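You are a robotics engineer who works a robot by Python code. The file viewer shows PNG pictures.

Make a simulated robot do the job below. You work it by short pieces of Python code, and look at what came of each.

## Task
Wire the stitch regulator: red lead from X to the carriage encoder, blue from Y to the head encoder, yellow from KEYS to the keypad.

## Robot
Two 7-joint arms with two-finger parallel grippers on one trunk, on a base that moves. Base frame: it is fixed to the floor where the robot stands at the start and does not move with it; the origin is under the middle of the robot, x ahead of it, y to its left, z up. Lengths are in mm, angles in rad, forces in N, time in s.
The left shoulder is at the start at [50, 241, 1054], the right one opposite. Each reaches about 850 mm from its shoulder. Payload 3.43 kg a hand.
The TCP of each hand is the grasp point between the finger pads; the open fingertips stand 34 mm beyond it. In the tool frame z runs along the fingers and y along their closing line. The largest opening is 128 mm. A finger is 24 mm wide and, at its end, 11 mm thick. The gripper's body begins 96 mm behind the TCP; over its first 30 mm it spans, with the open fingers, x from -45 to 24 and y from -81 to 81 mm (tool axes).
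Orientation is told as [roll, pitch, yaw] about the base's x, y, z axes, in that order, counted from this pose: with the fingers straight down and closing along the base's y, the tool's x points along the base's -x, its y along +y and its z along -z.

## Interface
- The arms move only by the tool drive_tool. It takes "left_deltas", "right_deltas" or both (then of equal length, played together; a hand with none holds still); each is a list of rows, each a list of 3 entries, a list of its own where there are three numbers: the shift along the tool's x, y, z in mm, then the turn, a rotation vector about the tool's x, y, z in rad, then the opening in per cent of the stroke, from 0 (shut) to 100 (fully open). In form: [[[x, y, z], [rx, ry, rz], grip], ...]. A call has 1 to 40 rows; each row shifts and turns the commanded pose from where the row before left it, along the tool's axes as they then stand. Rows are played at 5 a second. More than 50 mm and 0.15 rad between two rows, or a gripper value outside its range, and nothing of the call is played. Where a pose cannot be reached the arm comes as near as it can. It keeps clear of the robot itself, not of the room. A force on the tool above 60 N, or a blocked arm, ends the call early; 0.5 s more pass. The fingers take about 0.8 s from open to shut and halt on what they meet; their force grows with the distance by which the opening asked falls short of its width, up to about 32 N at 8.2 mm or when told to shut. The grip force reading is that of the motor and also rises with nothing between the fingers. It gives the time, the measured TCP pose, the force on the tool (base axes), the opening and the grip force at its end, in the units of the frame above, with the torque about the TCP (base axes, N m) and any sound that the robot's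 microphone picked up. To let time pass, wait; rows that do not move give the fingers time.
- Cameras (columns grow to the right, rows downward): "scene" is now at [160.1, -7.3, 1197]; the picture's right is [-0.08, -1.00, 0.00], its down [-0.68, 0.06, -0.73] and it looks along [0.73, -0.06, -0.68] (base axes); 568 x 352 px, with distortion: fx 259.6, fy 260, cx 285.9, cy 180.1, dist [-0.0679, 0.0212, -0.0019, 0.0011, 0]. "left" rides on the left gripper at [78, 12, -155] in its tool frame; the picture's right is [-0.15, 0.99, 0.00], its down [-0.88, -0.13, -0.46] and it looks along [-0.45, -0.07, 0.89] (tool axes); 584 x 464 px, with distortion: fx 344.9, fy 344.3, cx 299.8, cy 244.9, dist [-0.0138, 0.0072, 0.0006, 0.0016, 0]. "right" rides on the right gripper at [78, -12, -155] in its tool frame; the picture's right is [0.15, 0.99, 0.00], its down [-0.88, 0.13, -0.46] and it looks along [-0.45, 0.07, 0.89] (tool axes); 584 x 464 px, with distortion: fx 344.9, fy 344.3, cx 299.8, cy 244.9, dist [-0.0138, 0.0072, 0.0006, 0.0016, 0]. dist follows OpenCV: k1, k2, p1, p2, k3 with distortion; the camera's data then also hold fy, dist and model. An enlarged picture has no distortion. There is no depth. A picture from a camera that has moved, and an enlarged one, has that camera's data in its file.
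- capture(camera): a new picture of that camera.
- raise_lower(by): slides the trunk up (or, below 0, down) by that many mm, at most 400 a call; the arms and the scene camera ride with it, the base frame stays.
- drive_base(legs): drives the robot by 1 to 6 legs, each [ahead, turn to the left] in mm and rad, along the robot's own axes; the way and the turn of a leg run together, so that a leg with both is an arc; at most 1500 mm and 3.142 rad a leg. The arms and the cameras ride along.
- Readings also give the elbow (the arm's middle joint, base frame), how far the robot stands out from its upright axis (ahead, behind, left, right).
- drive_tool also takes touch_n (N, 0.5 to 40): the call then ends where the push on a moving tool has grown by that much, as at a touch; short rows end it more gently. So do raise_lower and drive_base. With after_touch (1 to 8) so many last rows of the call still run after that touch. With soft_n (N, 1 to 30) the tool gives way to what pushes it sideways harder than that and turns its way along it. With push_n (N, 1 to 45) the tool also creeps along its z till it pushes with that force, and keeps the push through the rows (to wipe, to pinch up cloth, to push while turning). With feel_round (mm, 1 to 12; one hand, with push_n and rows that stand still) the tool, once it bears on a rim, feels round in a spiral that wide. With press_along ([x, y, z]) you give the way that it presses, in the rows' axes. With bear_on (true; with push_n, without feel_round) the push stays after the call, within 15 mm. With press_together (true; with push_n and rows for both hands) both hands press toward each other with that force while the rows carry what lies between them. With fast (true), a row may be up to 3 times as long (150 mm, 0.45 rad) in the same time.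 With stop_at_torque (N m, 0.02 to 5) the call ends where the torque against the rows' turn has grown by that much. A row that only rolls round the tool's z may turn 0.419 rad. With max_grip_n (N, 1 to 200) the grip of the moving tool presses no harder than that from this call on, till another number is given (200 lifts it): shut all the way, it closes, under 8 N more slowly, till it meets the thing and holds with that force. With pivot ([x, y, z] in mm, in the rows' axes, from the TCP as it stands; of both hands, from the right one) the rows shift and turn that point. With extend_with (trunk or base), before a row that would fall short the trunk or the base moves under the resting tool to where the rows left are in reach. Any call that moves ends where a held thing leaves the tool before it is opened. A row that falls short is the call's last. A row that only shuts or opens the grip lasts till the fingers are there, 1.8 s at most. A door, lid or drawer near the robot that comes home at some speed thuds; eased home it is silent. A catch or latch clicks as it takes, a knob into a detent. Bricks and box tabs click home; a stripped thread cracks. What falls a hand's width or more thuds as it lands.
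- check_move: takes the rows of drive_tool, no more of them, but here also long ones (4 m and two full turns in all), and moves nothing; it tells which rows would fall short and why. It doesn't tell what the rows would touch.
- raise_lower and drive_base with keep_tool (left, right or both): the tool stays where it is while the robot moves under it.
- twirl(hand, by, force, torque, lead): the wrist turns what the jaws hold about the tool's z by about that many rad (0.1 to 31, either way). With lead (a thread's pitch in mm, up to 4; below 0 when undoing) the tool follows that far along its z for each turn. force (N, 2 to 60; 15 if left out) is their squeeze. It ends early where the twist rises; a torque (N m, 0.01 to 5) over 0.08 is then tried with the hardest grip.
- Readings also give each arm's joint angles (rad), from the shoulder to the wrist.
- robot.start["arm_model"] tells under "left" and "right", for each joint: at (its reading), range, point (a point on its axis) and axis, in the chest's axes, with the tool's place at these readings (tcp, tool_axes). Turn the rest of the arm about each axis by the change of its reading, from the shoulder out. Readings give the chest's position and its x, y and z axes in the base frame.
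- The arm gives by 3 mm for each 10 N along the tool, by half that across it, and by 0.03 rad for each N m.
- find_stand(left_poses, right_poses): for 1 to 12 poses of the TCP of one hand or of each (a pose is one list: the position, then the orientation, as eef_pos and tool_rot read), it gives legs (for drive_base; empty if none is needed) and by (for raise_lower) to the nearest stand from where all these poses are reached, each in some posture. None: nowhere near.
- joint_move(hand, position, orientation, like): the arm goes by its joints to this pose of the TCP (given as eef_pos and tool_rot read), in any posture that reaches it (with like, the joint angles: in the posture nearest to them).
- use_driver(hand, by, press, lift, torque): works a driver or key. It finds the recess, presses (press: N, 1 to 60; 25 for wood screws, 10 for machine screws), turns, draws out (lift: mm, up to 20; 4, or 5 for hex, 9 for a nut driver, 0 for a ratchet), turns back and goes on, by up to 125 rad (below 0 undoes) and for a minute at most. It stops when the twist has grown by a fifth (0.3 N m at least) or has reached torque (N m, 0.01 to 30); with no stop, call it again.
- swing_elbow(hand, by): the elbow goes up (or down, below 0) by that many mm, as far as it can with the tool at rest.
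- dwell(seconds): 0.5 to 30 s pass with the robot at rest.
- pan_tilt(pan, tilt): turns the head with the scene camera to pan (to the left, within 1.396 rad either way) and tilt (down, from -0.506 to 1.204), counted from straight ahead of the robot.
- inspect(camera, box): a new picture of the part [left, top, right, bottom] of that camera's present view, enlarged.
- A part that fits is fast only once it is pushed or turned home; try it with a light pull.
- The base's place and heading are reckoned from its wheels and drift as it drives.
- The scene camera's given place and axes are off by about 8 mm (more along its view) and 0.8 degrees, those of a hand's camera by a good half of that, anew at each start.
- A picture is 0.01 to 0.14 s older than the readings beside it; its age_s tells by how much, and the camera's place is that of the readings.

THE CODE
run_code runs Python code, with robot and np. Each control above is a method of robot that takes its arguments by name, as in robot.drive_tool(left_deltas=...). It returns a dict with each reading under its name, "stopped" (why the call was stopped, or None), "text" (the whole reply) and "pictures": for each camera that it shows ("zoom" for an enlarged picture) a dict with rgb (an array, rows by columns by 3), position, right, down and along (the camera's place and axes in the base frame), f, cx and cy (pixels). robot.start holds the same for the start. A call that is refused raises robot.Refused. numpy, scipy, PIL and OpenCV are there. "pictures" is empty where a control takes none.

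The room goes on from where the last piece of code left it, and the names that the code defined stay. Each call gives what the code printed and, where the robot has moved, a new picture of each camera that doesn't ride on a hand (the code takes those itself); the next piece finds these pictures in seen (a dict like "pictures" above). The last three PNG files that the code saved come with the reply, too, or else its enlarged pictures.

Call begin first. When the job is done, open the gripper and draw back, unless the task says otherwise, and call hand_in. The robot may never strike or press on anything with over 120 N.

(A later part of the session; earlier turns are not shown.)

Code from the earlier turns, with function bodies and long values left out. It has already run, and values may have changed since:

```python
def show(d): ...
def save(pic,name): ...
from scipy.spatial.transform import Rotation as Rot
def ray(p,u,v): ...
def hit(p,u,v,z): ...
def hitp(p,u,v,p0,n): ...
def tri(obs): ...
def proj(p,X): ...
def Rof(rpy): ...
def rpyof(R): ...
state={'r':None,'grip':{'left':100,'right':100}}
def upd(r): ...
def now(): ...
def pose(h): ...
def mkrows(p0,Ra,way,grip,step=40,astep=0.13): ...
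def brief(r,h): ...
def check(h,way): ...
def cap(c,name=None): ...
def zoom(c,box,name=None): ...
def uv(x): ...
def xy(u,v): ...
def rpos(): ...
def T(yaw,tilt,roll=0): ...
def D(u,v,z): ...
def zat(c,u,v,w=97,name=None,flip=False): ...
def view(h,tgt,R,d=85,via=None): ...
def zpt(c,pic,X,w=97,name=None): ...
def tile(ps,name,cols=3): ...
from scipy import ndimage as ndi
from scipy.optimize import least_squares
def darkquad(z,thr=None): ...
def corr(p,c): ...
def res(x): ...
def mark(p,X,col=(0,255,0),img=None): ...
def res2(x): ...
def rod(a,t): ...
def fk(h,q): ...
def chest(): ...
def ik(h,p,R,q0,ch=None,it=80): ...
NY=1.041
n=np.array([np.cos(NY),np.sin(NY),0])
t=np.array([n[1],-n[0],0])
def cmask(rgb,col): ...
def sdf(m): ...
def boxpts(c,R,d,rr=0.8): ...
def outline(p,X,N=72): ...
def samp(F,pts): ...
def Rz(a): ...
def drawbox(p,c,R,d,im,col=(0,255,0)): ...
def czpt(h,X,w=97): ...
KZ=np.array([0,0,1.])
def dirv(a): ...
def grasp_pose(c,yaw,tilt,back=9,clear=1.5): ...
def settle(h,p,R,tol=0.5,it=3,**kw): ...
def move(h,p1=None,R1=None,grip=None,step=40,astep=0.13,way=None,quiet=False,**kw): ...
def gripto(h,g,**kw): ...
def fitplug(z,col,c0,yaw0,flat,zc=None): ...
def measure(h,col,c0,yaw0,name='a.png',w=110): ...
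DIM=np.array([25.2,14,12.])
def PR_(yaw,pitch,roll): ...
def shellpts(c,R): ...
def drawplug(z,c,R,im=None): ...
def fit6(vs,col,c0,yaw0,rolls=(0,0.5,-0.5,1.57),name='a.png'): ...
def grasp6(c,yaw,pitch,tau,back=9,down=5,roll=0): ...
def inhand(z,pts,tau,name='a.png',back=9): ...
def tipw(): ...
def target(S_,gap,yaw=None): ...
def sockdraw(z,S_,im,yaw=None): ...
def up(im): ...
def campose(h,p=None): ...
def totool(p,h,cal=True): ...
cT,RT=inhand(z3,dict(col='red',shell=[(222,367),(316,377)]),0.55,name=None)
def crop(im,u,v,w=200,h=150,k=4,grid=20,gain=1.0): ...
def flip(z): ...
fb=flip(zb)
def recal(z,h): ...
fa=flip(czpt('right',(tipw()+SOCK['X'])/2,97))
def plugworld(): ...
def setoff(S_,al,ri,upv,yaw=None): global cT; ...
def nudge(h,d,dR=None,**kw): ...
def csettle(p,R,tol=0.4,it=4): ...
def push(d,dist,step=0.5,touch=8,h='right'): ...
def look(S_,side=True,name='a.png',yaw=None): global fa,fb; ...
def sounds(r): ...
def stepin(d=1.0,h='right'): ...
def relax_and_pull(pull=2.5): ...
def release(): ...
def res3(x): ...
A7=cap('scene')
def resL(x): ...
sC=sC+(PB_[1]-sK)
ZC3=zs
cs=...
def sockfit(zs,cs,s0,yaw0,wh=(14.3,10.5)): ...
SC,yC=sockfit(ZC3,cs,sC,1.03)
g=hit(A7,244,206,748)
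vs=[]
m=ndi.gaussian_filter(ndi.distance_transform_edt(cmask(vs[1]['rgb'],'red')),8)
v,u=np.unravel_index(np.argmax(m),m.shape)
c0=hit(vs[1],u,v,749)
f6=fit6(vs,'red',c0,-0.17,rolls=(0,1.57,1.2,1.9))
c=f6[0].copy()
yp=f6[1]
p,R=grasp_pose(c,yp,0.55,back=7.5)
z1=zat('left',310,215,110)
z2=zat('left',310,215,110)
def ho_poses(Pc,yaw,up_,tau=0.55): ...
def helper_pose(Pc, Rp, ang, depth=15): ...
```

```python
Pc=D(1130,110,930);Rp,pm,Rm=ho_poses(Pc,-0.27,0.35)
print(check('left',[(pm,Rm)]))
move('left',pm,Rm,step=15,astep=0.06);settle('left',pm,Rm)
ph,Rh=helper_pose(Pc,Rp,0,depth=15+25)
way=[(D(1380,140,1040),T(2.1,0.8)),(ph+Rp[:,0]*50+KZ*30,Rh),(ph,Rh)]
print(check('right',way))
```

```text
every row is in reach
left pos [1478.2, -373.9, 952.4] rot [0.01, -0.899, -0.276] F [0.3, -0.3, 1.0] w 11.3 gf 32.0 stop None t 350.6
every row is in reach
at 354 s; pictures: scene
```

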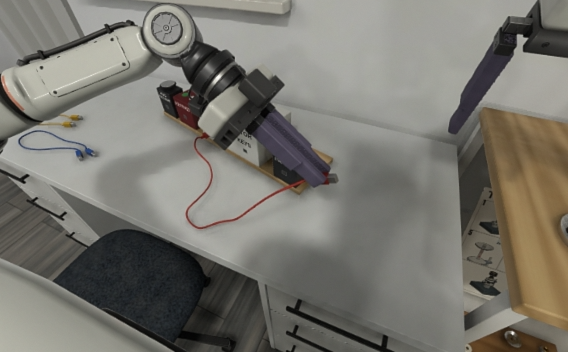

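```python
way=[(D(1340,130,1030),T(2.0,0.75)),(ph+Rp[:,0]*30+KZ*25,Rh),(ph,Rh)]
move('right',way=way,grip=18,step=20,astep=0.08);settle('right',ph,Rh)
print(state['r']['right_elbow'],state['r']['right_joint angles'])
def three(main,helper,Pc,Rp,name='a.png'):
    now()
    zm=czpt(main,Pc+Rp[:,0]*12,130);zh=czpt(helper,Pc+Rp[:,0]*15,110);zs=zpt('scene',cap('scene'),Pc+Rp[:,0]*15,95)
    tile([zm,zh,zs],name);return zm,zh,zs
zm,zh,zs_=three('left','right',Pc,Rp)
```

```text
right pos [1569.1, -398.9, 955.6] rot [0.008, -1.22, 2.866] F [-0.5, -0.4, 0.9] w 22.7 gf 0.1 stop None t 359.5
[1982.8, -674.3, 976.7] [1.143, 0.806, -1.14, 1.976, 2.072, -0.745, -0.764]
at 363 s; pictures: scene, a.png
```

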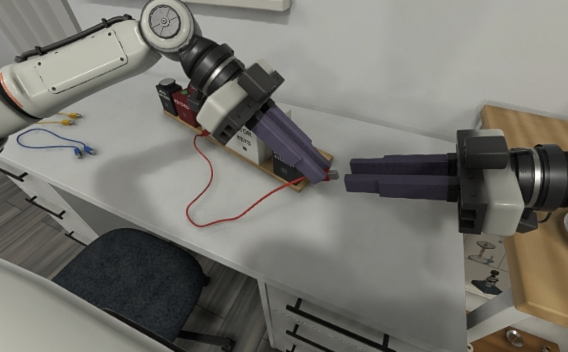

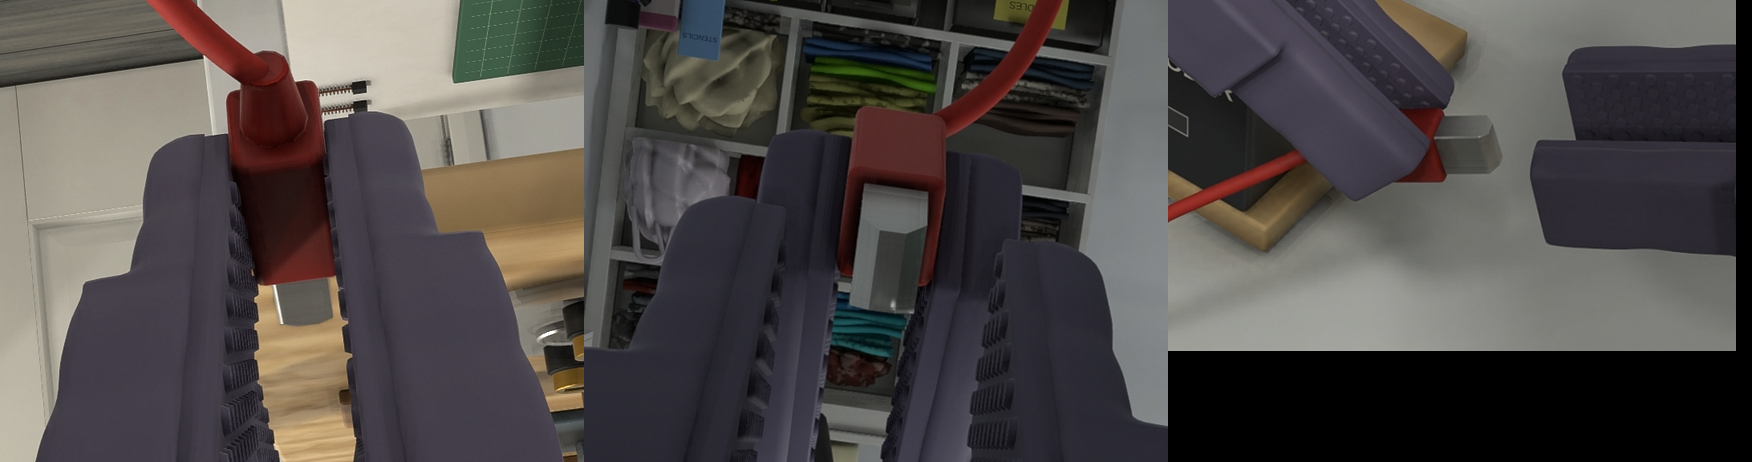

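```python
zt=totool(zh,'right')
print('ridge',hitp(zt,296,269,[0,0,48.6],[0,0,1]))
print('body front corners',[hitp(zt,u-584,v,[0,0,61.5],[0,0,1]) for u,v in((847,172),(945,183),(931,286),(838,274))])
def fit_helper(zh,h,col,z0,upright=True,name='b.png',sz=2.0):
    zt=totool(zh,h);F=sdf(cmask(zh['rgb'],col))
    R0_=np.stack([[0,0,-1],[0,-1,0],[-1,0,0]],1)@(PR_(0,0,np.pi/2) if upright else np.eye(3))
    def mk(x): return x[:3],Rot.from_rotvec([x[3],x[4],0]).as_matrix()@R0_
    def f(x):
        c,R=mk(x);return np.r_[samp(F,outline(zt,boxpts(c,R,DIM))),(x[2]-z0)/sz*3,x[3]*60,x[4]*60]
    m=cmask(zh['rgb'],col);m=ndi.binary_opening(m,iterations=12) if False else m
    best=None
    for dx in(-3,0,3):
        for dy in (-2,2):
            s=least_squares(f,[dx,dy,z0,0,0],loss='soft_l1',f_scale=3,x_scale=[1,1,1,.05,.05],max_nfev=30)
            s=least_squares(f,s.x,loss='cauchy',f_scale=2,x_scale=[1,1,1,.05,.05],max_nfev=30)
            if best is None or s.cost<best.cost: best=s
    c,R=mk(best.x);print('body centre in helper',c,'rot',best.x[3:].round(3).tolist(),'shell mid',c+R[:,0]*19,round(best.cost))
    tile([drawplug(zt,c,R)],name);return c,R
cH,RH=fit_helper(zh,'right','red',74)
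```

```text
ridge [ 0.89 -0.74 48.6 ]
body front corners [array([ 8.17, -6.26, 61.5 ]), array([ 8.59,  6.02, 61.5 ]), array([-5.21,  6.32, 61.5 ]), array([-5.37, -5.68, 61.5 ])]
body centre in helper [ 2.43  0.04 73.4 ] rot [0.018, 0.084] shell mid [ 0.84  0.38 54.47] 123
at 363 s; pictures: b.png
```

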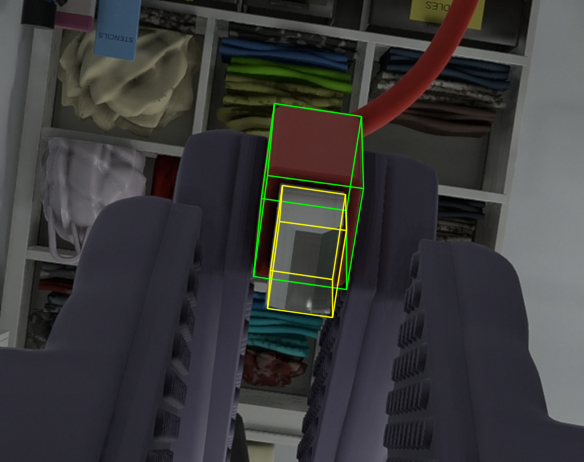

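```python
def toolmove(h,d,rv=(0,0,0),step=3,**kw):
    N=max(1,int(np.ceil(max(np.linalg.norm(d)/step,np.linalg.norm(rv)/0.05))))
    p,R=pose(h);rows=mkrows(p,R,[(p+R@np.array(d,float),R@Rot.from_rotvec(rv).as_matrix())],state['grip'][h],step,0.05)
    r=upd(robot.drive_tool(**{h+'_deltas':rows},**kw));s=sounds(r)
    if s: print(s)
    return r
face=cH+RH[:,0]*12.6;print(face)
rv=np.array([0,0.06,0]);Rr=Rot.from_rotvec(rv).as_matrix()
toolmove('right',face-Rr@np.array([0,0,50.]),rv)
toolmove('right',[0,0,12],step=2,touch_n=3)
zm,zh,zs_=three('left','right',Pc,Rp)
cH,RH=fit_helper(zh,'right','red',50.6)
```

```text
[ 1.38  0.27 60.85]
body centre in helper [ 0.02 -0.15 51.1 ] rot [-0.0, 0.024] shell mid [-0.44 -0.16 32.1 ] 123
at 367 s; pictures: scene, a.png, b.png
```

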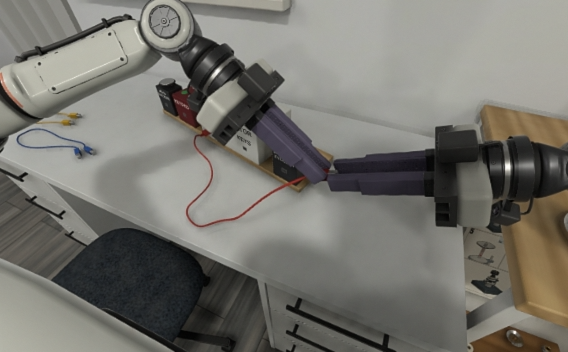

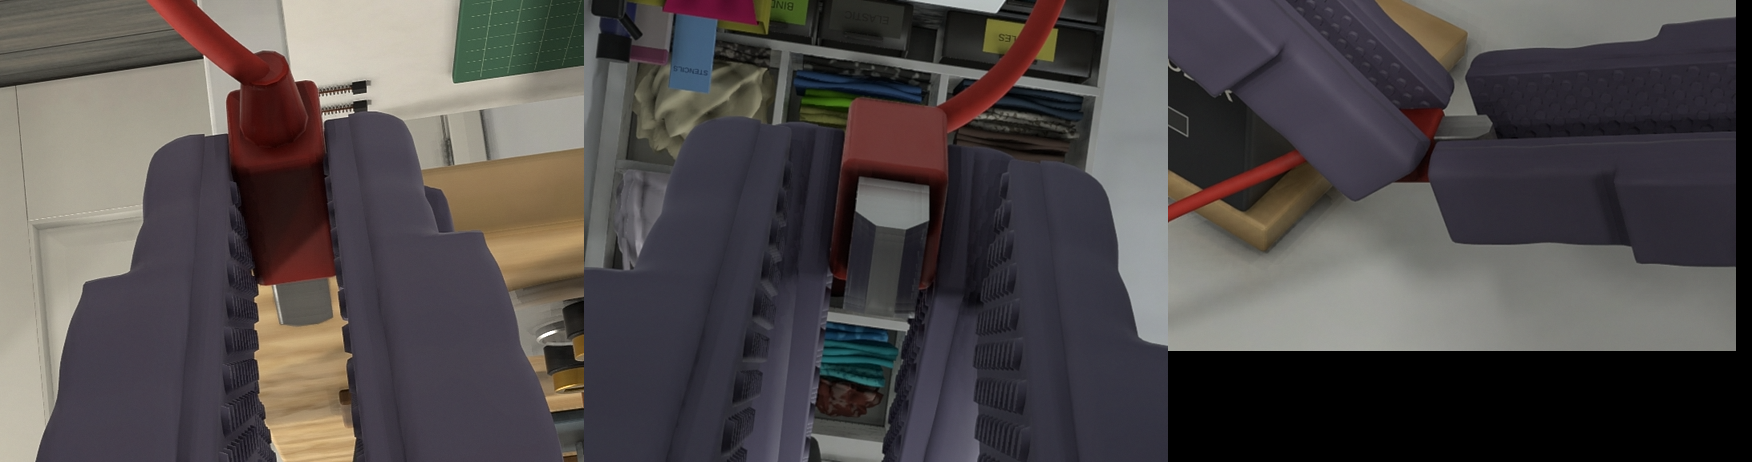

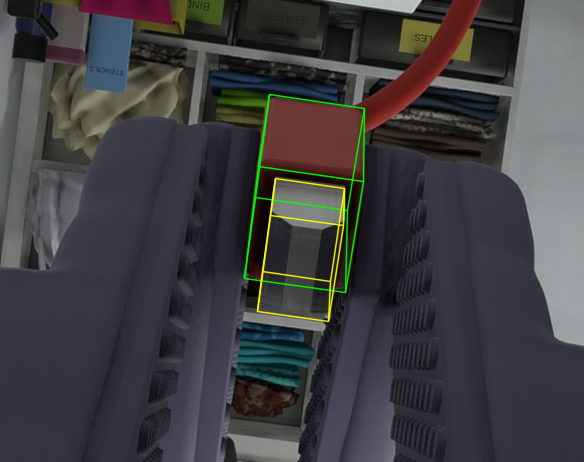

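```python
r=gripto('right',0);brief(r,'left')
zm,zh,zs_=three('left','right',Pc,Rp,name='b.png')
if 6<state['r']['right_gripper_width']<9.5:
    r=gripto('left',22)
    zm,zh,zs_=three('left','right',Pc,Rp)
```

```text
right pos [1548.3, -393.9, 949.8] rot [0.006, -1.164, 2.87] F [-0.4, 0.4, -0.2] w 6.6 gf 32.7 stop None t 367.7
left pos [1478.9, -375.2, 953.8] rot [0.008, -0.898, -0.283] F [-0.1, -0.6, -0.3] w 11.3 gf 32.0 stop None t 367.7
left pos [1478.9, -375.2, 953.8] rot [0.007, -0.899, -0.282] F [0.0, 0.0, 0.0] w 28.4 gf 0.0 stop None t 369.2
at 370 s; pictures: scene, b.png, a.png
```

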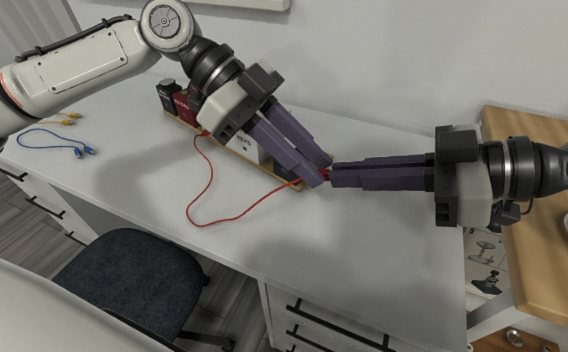

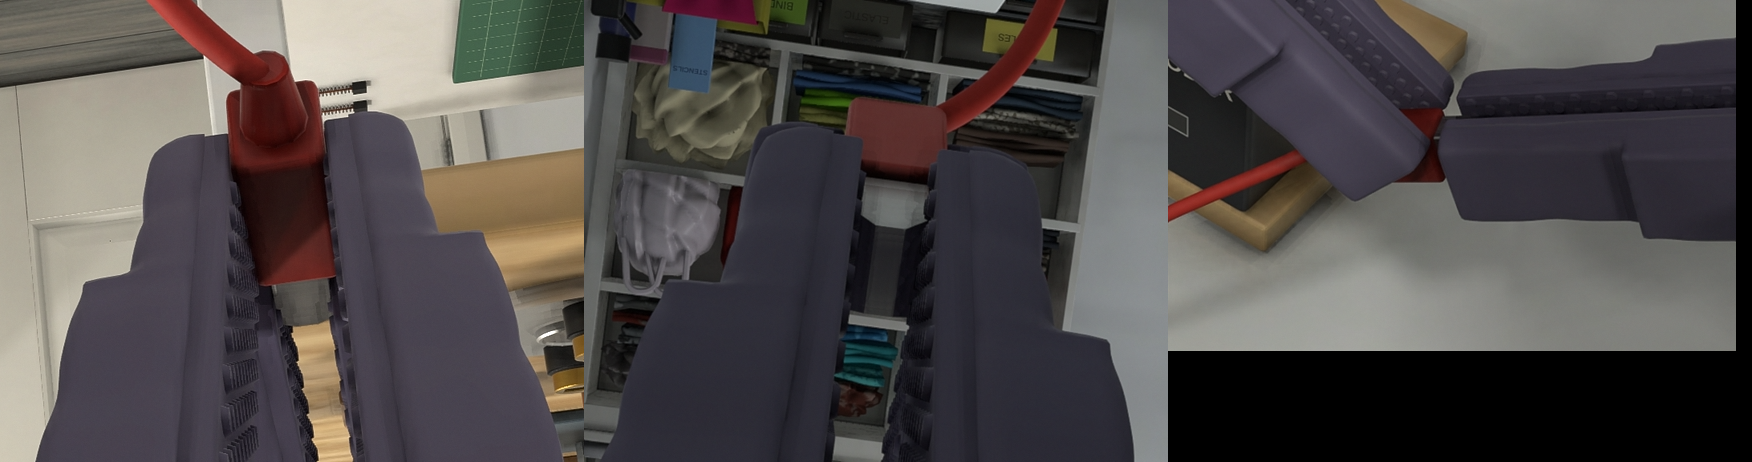

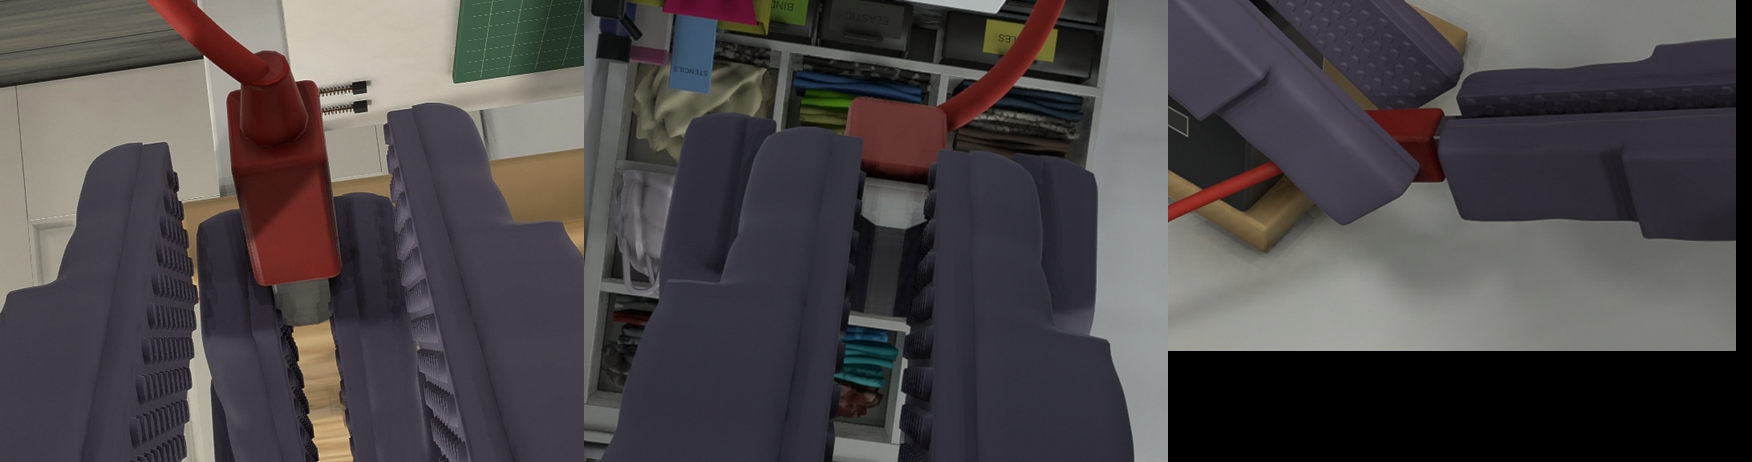

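```python
gripto('left',26)
nudge('left',-Rp[:,0]*5)
p,R=pose('right');print(check('right',[(p,R@Rz(-np.pi/2))]))
p0,R0c=campose('right')
r=toolmove('right',[0,0,0],[0,0,-np.pi/2]);brief(r,'right');print(r['right_joint angles'],r['right_elbow'])
zm,zh,zs_=three('left','right',Pc,Rp)
print(campose('right')[0]-p0,Rot.from_matrix(R0c.T@campose('right')[1]).as_rotvec())
```

```text
left pos [1478.9, -375.2, 953.8] rot [0.007, -0.897, -0.282] F [-0.6, -0.6, -0.4] w 33.0 gf 0.1 stop None t 370.7
every row is in reach
right pos [1548.1, -394.2, 949.7] rot [-1.167, -0.002, -1.843] F [0.2, 0.0, -1.5] w 6.6 gf 32.0 stop None t 378.2
[1.072, 0.688, -1.03, 1.965, 1.848, -0.853, -2.154] [1959.8, -656.5, 952.4]
[ 0.49 -0.97 -0.75] [ 0.    0.   -1.57]
at 379 s; pictures: scene, a.png
```

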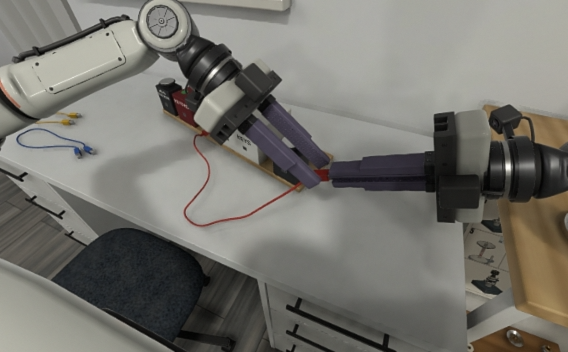

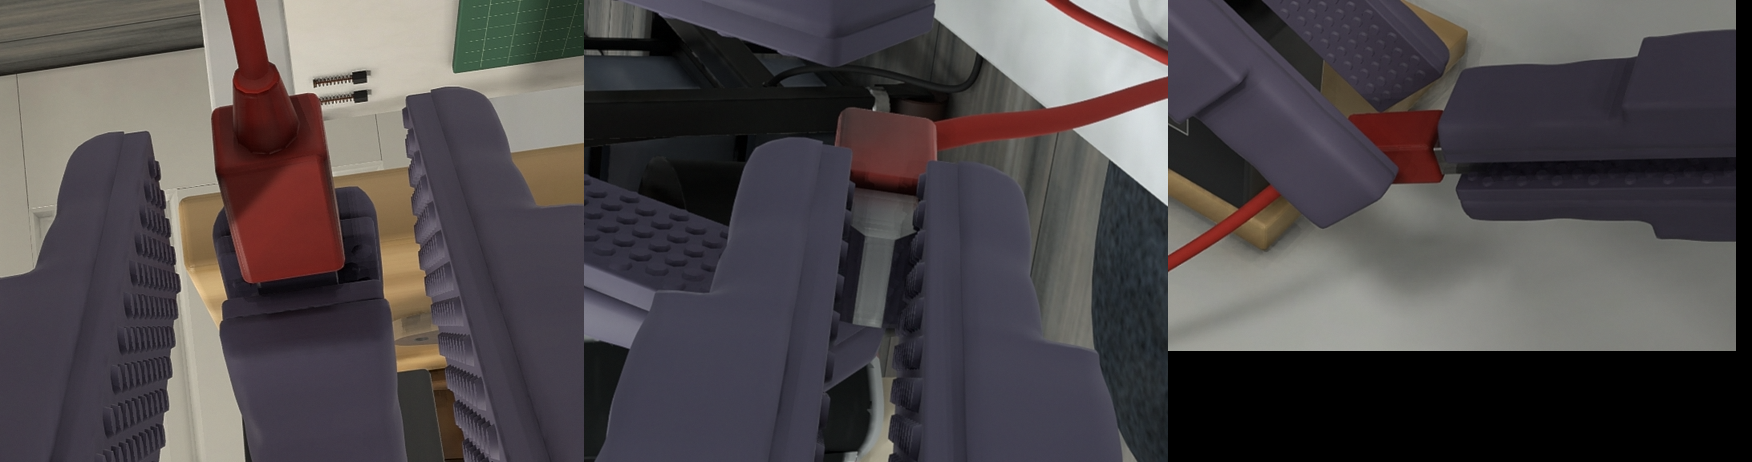

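```python
def fit_main(z,h,col,tau=0.55,back=9,down=6,flat=True,name='b.png',sx=1.0,shell=None,free=True):
    zt=totool(z,h);Rp0=T(0,tau).T;c0=np.array([12,0,34.])+Rp0@np.array([back,0,down])
    F=sdf(cmask(z['rgb'],col));r0=0 if flat else np.pi/2
    def mk(x): return c0+Rp0@x[:3],Rp0@PR_(x[3],x[4],r0+x[5])
    def f(x):
        c,R=mk(x);o=list(samp(F,outline(zt,boxpts(c,R,DIM))))
        if shell is not None:
            q=proj(zt,c+np.array([[23.5,5.85,4],[23.5,-5.85,4]])@R.T);q=q[np.argsort(q[:,0])];o+=list(((q-np.array(shell))*2).ravel())
        return np.r_[o,x[3]*(20 if free else 150),x[4]*10,x[5]*(60 if free else 200)]
    def f2(x):
        r_=f(x);return np.r_[np.sign(r_)*2*np.sqrt(np.log1p((r_/2)**2)),x[0]/sx*3]
    best=None
    for dz in(-3,0,3):
        s=least_squares(lambda x:np.r_[f(x),x[0]/sx*3],[0,0,dz,0,0,0],loss='soft_l1',f_scale=3,x_scale=[1,1,1,.05,.05,.05],max_nfev=30)
        s=least_squares(f2,s.x,x_scale=[1,1,1,.05,.05,.05],max_nfev=30)
        if best is None or s.cost<best.cost: best=s
    x=best.x;c,R=mk(x);print('back %.1f left %.1f down %.1f'%(back+x[0],x[1],down+x[2]),'yaw %.3f pitch %.3f roll %.3f'%tuple(x[3:]),round(best.cost))
    if name: tile([drawplug(zt,c,R)],name)
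    return c,R
cM,RM=fit_main(zm,'left','red',back=11.4,down=4)
```

```text
back 11.0 left -1.2 down 5.1 yaw 0.024 pitch -0.066 roll -0.009 105
at 379 s; pictures: b.png
```

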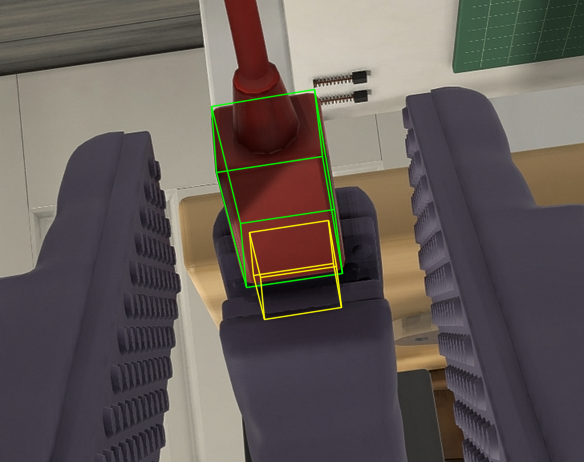

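```python
def adjust_main(h,cM,RM,tau=0.55,back=10,down=8):
    Rn=RM@T(0,tau);pn=cM+RM@np.array([-back,0,-down])-Rn@np.array([12,0,34.])
    rv=Rot.from_matrix(Rn).as_rotvec();print('move',pn,rv.round(3).tolist());return toolmove(h,pn,rv,step=2)
adjust_main('left',cM,RM)
zm,zh,zs_=three('left','right',Pc,Rp)
cM,RM=fit_main(zm,'left','red',back=10,down=8)
```

```text
move [ 2.81 -1.45  3.11] [-0.006, -0.066, -0.024]
back 9.2 left 0.3 down 8.4 yaw -0.006 pitch 0.013 roll -0.002 119
at 380 s; pictures: scene, a.png, b.png
```

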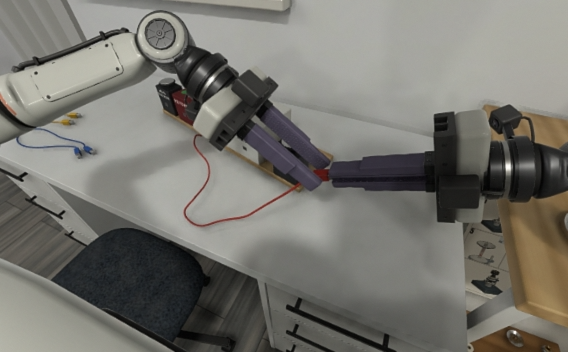

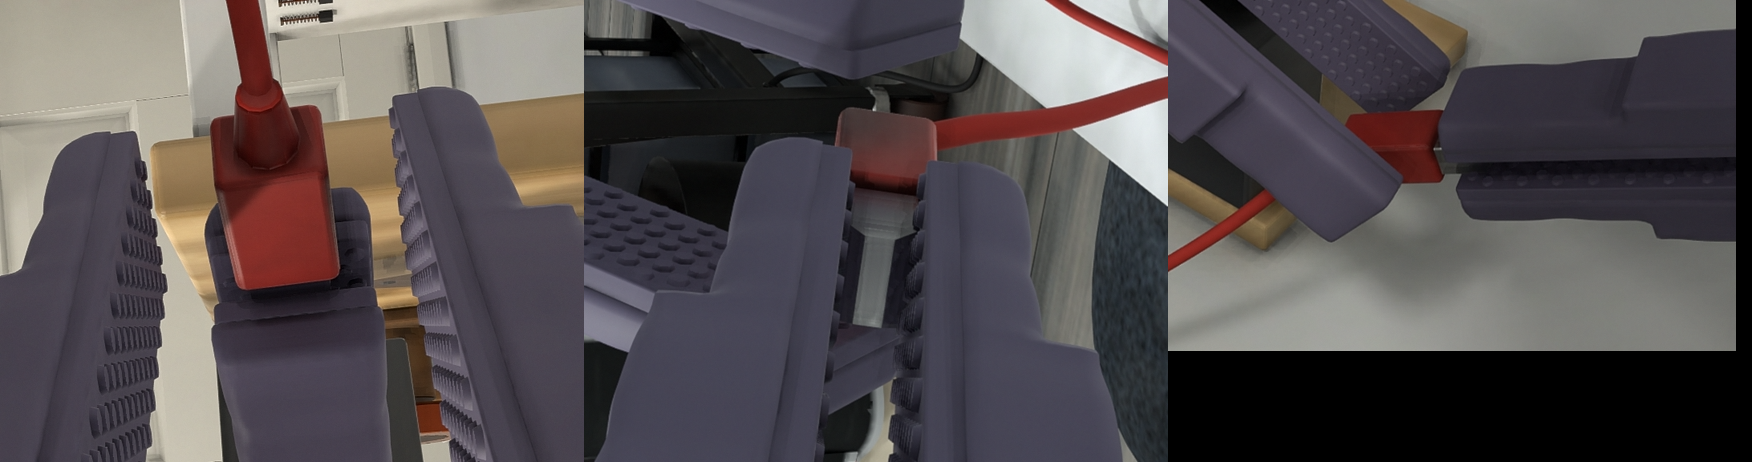

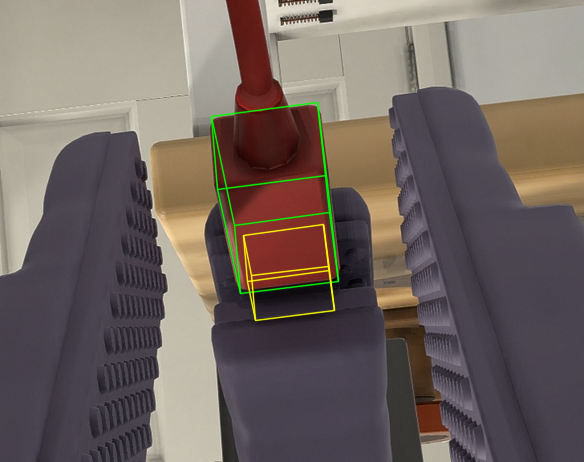

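```python
r=gripto('left',0);brief(r,'right')
if 12<r['left_gripper_width']<15:
    gripto('right',18)
    toolmove('right',[0,0,-40],step=8)
    zm,zh,zs_=three('left','right',Pc,Rp)
```

```text
left pos [1475.1, -374.6, 947.0] rot [-0.022, -0.967, -0.242] F [0.0, 0.6, 0.7] w 13.7 gf 32.1 stop None t 381.1
right pos [1548.2, -394.2, 949.7] rot [-1.168, -0.003, -1.841] F [-0.4, -0.3, 0.3] w 6.6 gf 32.0 stop None t 381.1
right pos [1548.1, -394.2, 949.8] rot [-1.168, -0.003, -1.841] F [-0.4, -0.9, -0.6] w 22.8 gf 0.0 stop None t 381.9
at 384 s; pictures: scene, a.png
```

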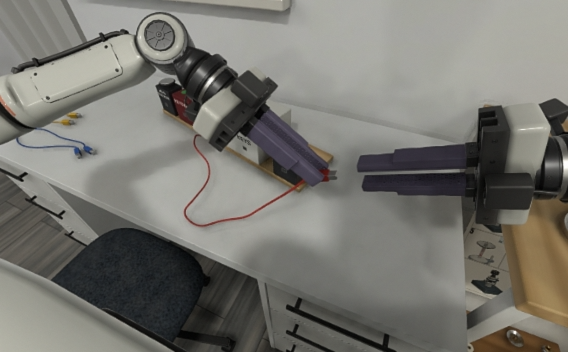

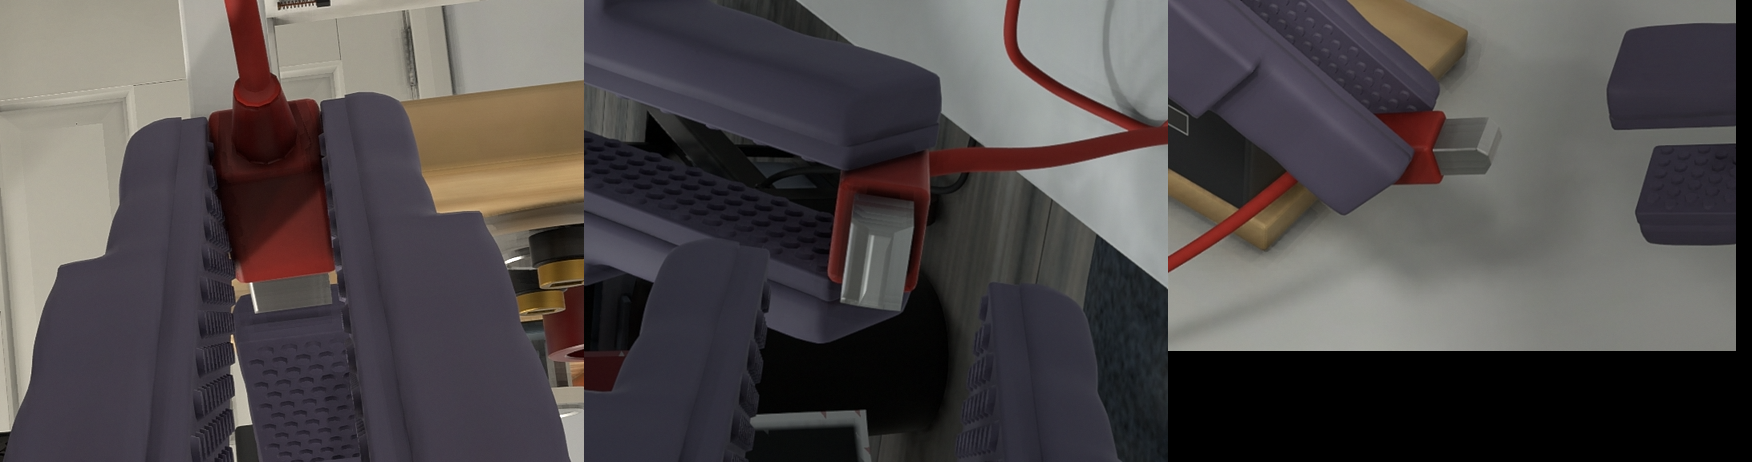

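```python
MAIN,HELP='left','right'
def setn(y):
    global NY,n,t
    NY=y;n=dirv(y);t=np.array([n[1],-n[0],0])
setn(1.025)
def plugworld():
    p,R=campose(MAIN);return p+R@cT,R@RT
def setoff(S_,al,ri,upv):
    global cT
    p,R=campose(MAIN);cT=cT+R.T@(S_+n*al+t*ri+KZ*upv-tipw())
def csettle(p,R,tol=0.7,it=3):
    for i in range(it):
        now();p0,R0_=campose(MAIN);p0=(p0+pose(MAIN)[0])/2;rv=Rot.from_matrix(R@R0_.T).as_rotvec()
        if np.linalg.norm(p0-p)<tol and np.linalg.norm(rv)<0.007: break
        nudge(MAIN,(p-p0)*0.8,rv*0.8)
def look(S_,name='a.png',g=1.3):
    global fa,fb
    now();c,R=plugworld();tp=tipw()
    fa=flip(czpt(MAIN,S_,97));ims=[crop(fa['rgb'],292,245,220,180,4,gain=g)]
    fb=flip(czpt(HELP,S_-n*12,97));ims+=[crop(fb['rgb'],292,240,220,180,4,gain=g)]
    F=np.array(state['r'][MAIN+'_mean force'])
    tile(ims,name,2);d=tp-S_;print('tip-sock along,right,up',np.round([d@n,d@t,d[2]],2),'axis',np.round(R[:,0]-n,3).tolist(),'F',np.round([F@n,F@t,F[2]],1))
cT,RT=fit_main(zm,'left','red',back=9.5,down=8,shell=[(254,313),(329,303)],free=False)
CUR=SC
toolmove('right',[0,0,0],[0,0,np.pi/2])
p,R=target(SC,50)
way=[(D(1060,110,930),T(0.4,0.7)),(p+KZ*50-n*20,R),(p,R)]
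print(check('left',way));move('left',way=way,step=12,astep=0.06)
ps=SC+dirv(NY-np.pi/2-0.35)*195;ps[2]=850;Rs=T(NY+np.pi/2-0.35,0.85)
print(check('right',[(ps,Rs)]));move('right',ps,Rs,grip=100,step=20);print(state['r']['right_elbow'])
p,R=target(SC,12);move('left',p,R,step=6);csettle(p,R)
look(SC)
```

```text
back 9.7 left -0.0 down 7.5 yaw -0.001 pitch 0.012 roll 0.000 97
every row is in reach
left pos [1378.1, -317.2, 819.5] rot [0.008, -0.561, 1.024] F [-0.2, 0.5, 0.5] w 13.7 gf 32.0 stop None t 396.7
every row is in reach
right pos [1551.9, -388.2, 849.7] rot [0.006, -0.85, 2.246] F [0.2, 0.8, 0.0] w 127.7 gf 0.1 stop None t 398.7
[1947.4, -619.9, 989.3]
left pos [1400.3, -281.8, 818.5] rot [-0.005, -0.559, 1.032] F [0.3, 0.2, 0.8] w 13.7 gf 32.1 stop None t 400.5
tip-sock along,right,up [-11.98   2.58   0.95] axis [0.003, -0.002, 0.003] F [-0.1 -0.3  0.2]
at 404 s; pictures: scene, b.png, a.png
```

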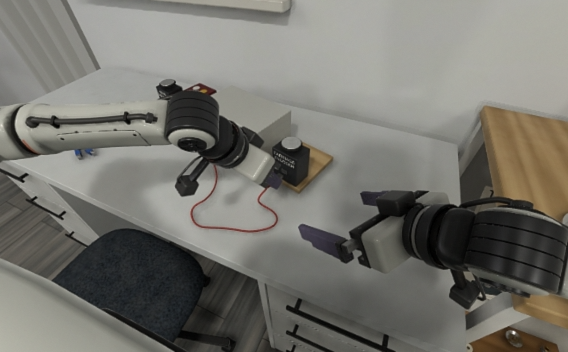

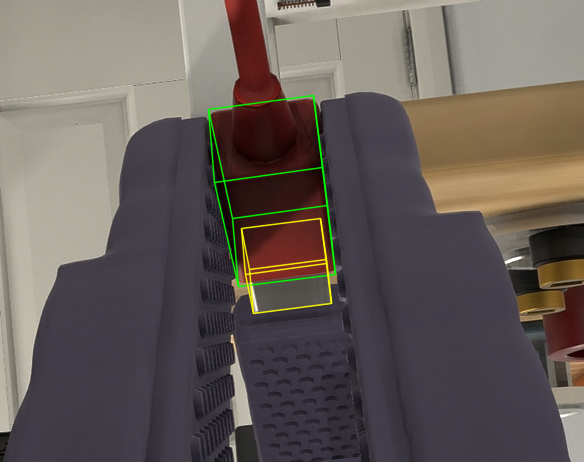

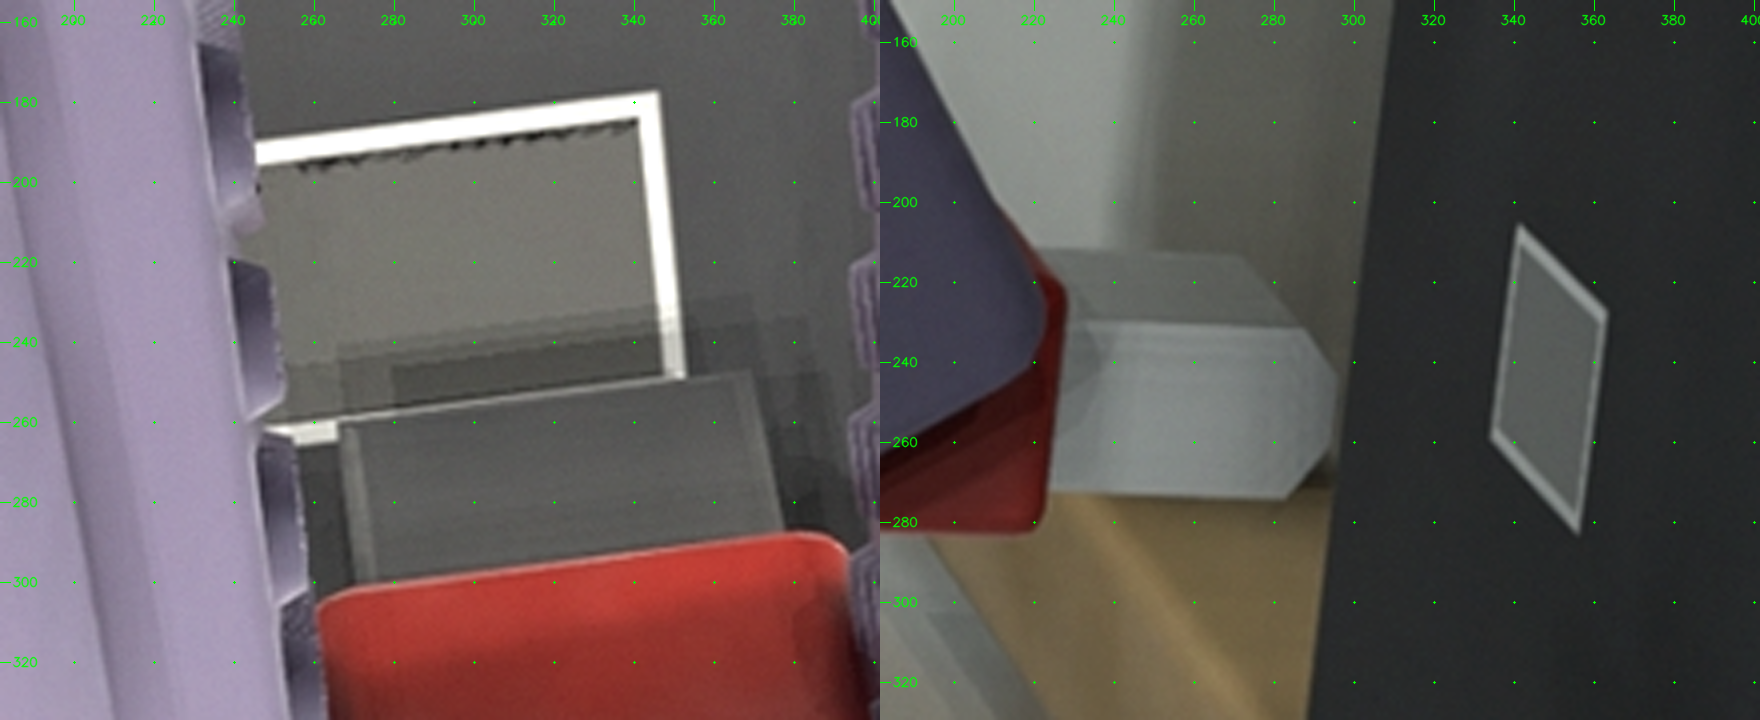

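```python
def rel(sa,pa,sb,pb,side,edge=None):
    # side=+1: right-hand top corners, -1: left-hand; socket OUTER frame corner, shell shoulder corner
    Sa,e1=tri([(fa,*sa),(fb,*sb)]);Pa,e2=tri([(fa,*pa),(fb,*pb)])
    dS=Sa-side*t*7.15-KZ*5.3;dP=Pa-side*t*5.85-KZ*4+n*2;d=dP-dS
    o=np.array([d@n,d@t,d[2]]);print('offset along,right,up',o,'err',e1[0],e2[0])
    if edge is not None:
        A_=hitp(fb,*edge[0],Pa,t);B_=hitp(fb,*edge[1],Pa,t);dd=B_-A_;print('nose-up %.3f'%(dd[2]/(dd@n)))
    return o
o=rel((346,177.5),(369,247),(363.5,226.5),(287,231.5),1,edge=((225,272.5),(283,274.5)))
def approach(o,gap=2.5):
    nudge(MAIN,n*(-gap-o[0])-t*o[1]-KZ*o[2])
setoff(SC,*o);approach(o);look(SC)
```

```text
offset along,right,up [-12.39   2.3    0.21] err 1.75 1.8
nose-up -0.008
tip-sock along,right,up [-2.12 -0.72 -0.91] axis [0.002, -0.001, 0.005] F [-0.3 -0.4  0.4]
at 405 s; pictures: scene, a.png
```

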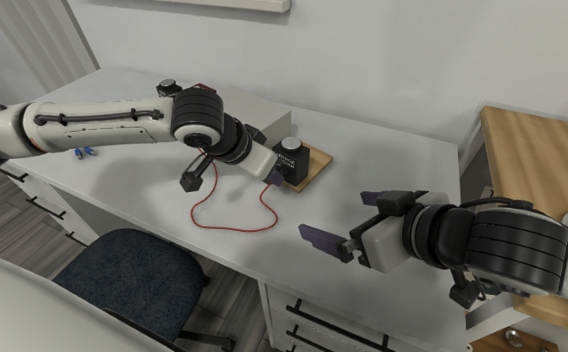

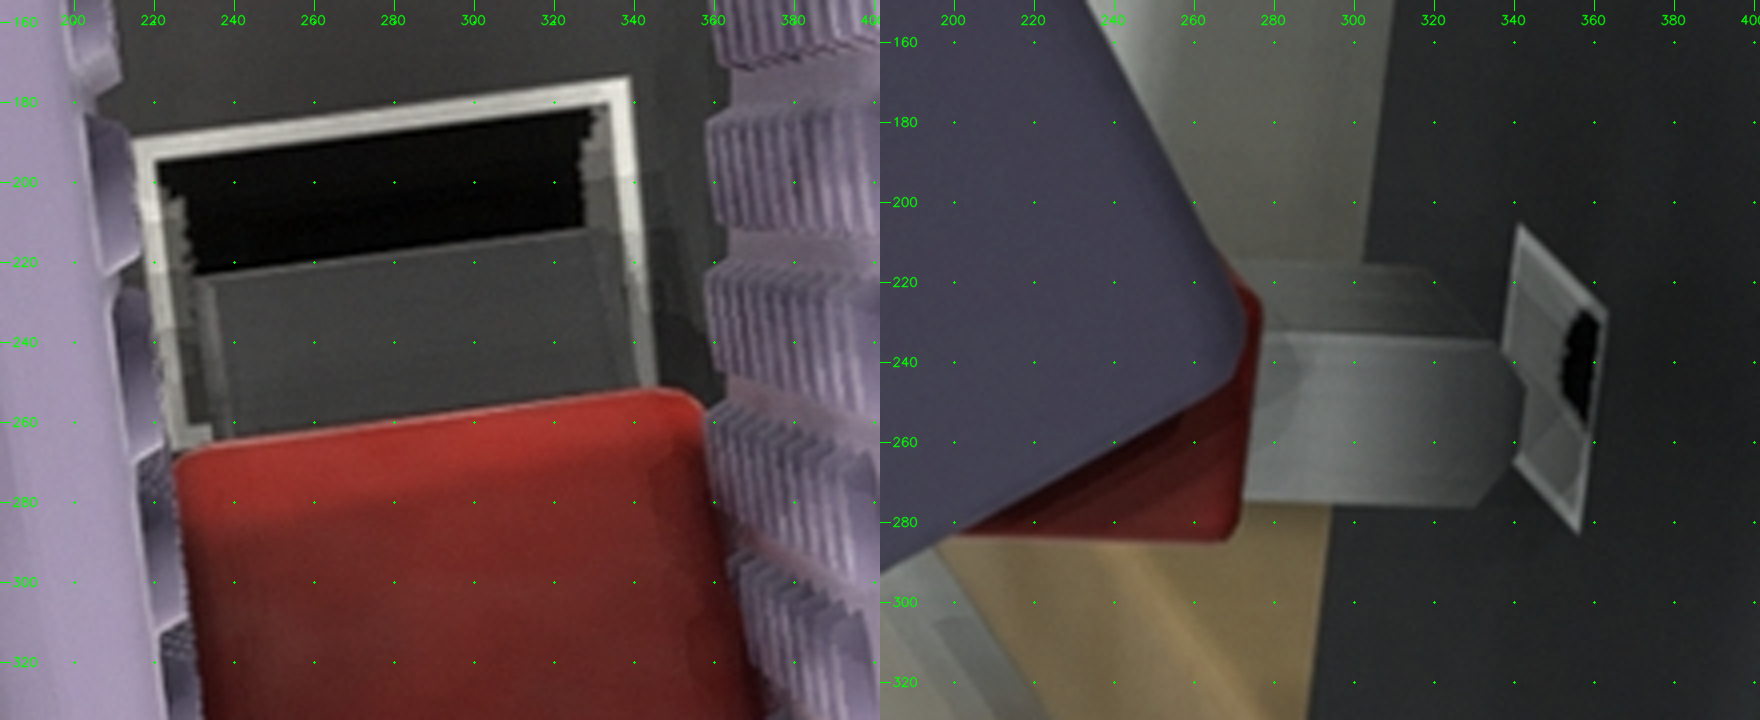

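```python
o=rel((339,173.5),(332,210.5),(363.5,226.5),(335.5,235),1)
setoff(SC,*o)
def push(d,dist,step=0.5,touch=8):
    h=MAIN;p,R=pose(h);N=int(np.ceil(abs(dist)/step));dv=(R.T@(np.array(d)*dist/N)).tolist()
    r=upd(robot.drive_tool(**{h+'_deltas':[[dv,[0,0,0],state['grip'][h]]]*N},touch_n=touch));s=sounds(r)
    r=now();F=np.array(r[h+'_mean force']);dd=tipw()-CUR
    print('tip',np.round([dd@n,dd@t,dd[2]],1),'F',np.round([F@n,F@t,F[2]],1),[x[:60] for x in s+sounds(r)]);return r
def stepin(d=1.0):
    h=MAIN;F=np.array(state['r'].get(h+'_mean force',[0,0,0]));lat=F-n*(F@n)
    r=nudge(h,n*d+np.clip(lat*0.07,-.3,.3));s=sounds(r);r=now();F=np.array(r[h+'_mean force']);dd=tipw()-CUR;s=s+sounds(r)
    print('tip',np.round([dd@n,dd@t,dd[2]],1),'F',np.round([F@n,F@t,F[2]],1),s);return -(F@n),any('snap' in x or 'click' in x for x in s)
nudge(MAIN,-t*o[1]-KZ*(o[2]-0.2))
r=push(n,7.5,touch=5)
look(SC)
```

```text
offset along,right,up [-2.51 -0.15 -0.83] err 1.84 1.95
tip [ 2.8 -0.   0.5] F [-2.4 -0.3 -0.1] []
tip-sock along,right,up [2.9  0.01 0.54] axis [0.003, -0.002, 0.002] F [-1.7  0.3  0.5]
at 410 s; pictures: scene, a.png
```

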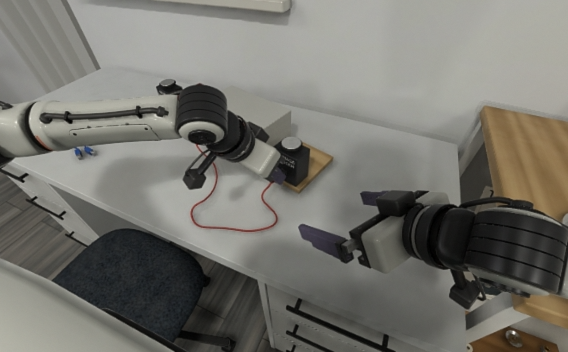

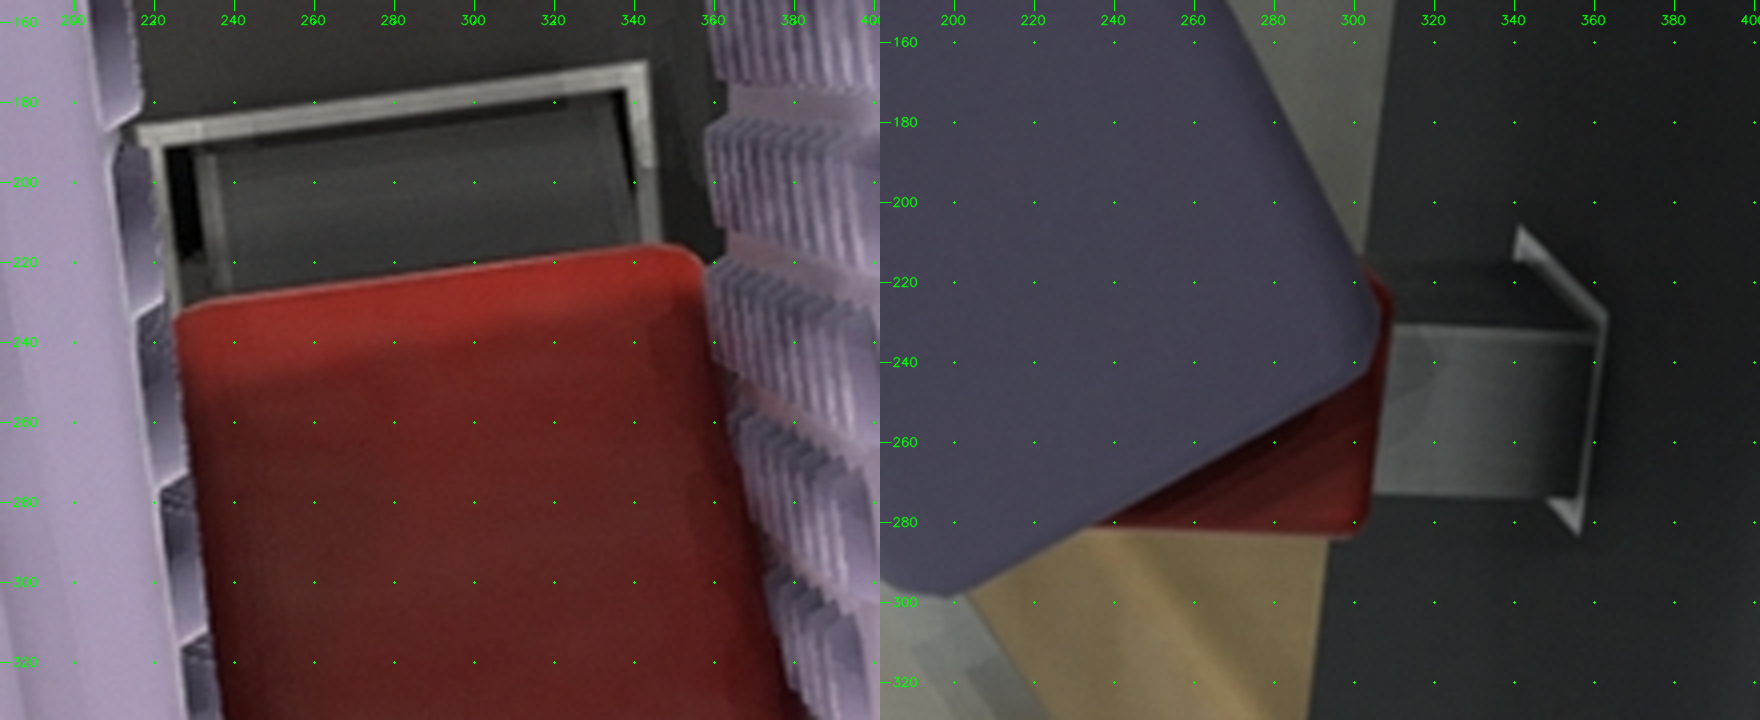

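```python
def home():
    r=push(n,9,touch=12);snap=any('snap' in x for x in sounds(r))
    for i in range(9):
        f,s=stepin(1.0);snap|=s
        if f>12.5: break
    return snap
def relax_and_pull(pull=2.5):
    h=MAIN
    for i in range(14):
        F=np.array(now()[h+'_mean force']);f=-(F@n)
        if f<-pull+0.5: break
        nudge(h,-n*np.clip((f+pull)*0.22,0.3,2.0)+(F-n*(F@n))*0.1)
    F=np.array(now()[h+'_mean force']);dd=tipw()-CUR;print('pull: tip',np.round([dd@n,dd@t,dd[2]],1),'F',np.round([F@n,F@t,F[2]],1))
print(home())
look(SC,name='b.png')
relax_and_pull()
look(SC)
```

```text
tip [8.8 0.4 0.1] F [-11.1  -0.1   3.4] []
tip [10.2 -0.5  0. ] F [-7.9  0.2  1.6] []
tip [10.7  0.7  1.1] F [-8.2 -0.1  1. ] []
tip [13.1 -0.5 -0.2] F [-8.2 -0.4  1.5] ['heard: snap']
tip [12.7 -1.2 -0.1] F [-9.8 -1.   1.8] []
tip [12.8 -1.2 -0.2] F [-10.9  -0.2   1.7] []
tip [12.6 -0.3 -1.1] F [-12.3   1.1   0.4] []
tip [12.7 -0.3 -1.1] F [-16.4   0.6   3.2] []
True
tip-sock along,right,up [12.69 -0.34 -1.12] axis [-0.001, 0.001, -0.02] F [-15.7   0.1   3.1]
pull: tip [12.8 -0.3  0.1] F [ 2.9  0.7 -1.5]
tip-sock along,right,up [12.68 -0.21  0.12] axis [0.001, -0.001, -0.008] F [ 2.7  0.6 -1.9]
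at 429 s; pictures: scene, b.png, a.png
```

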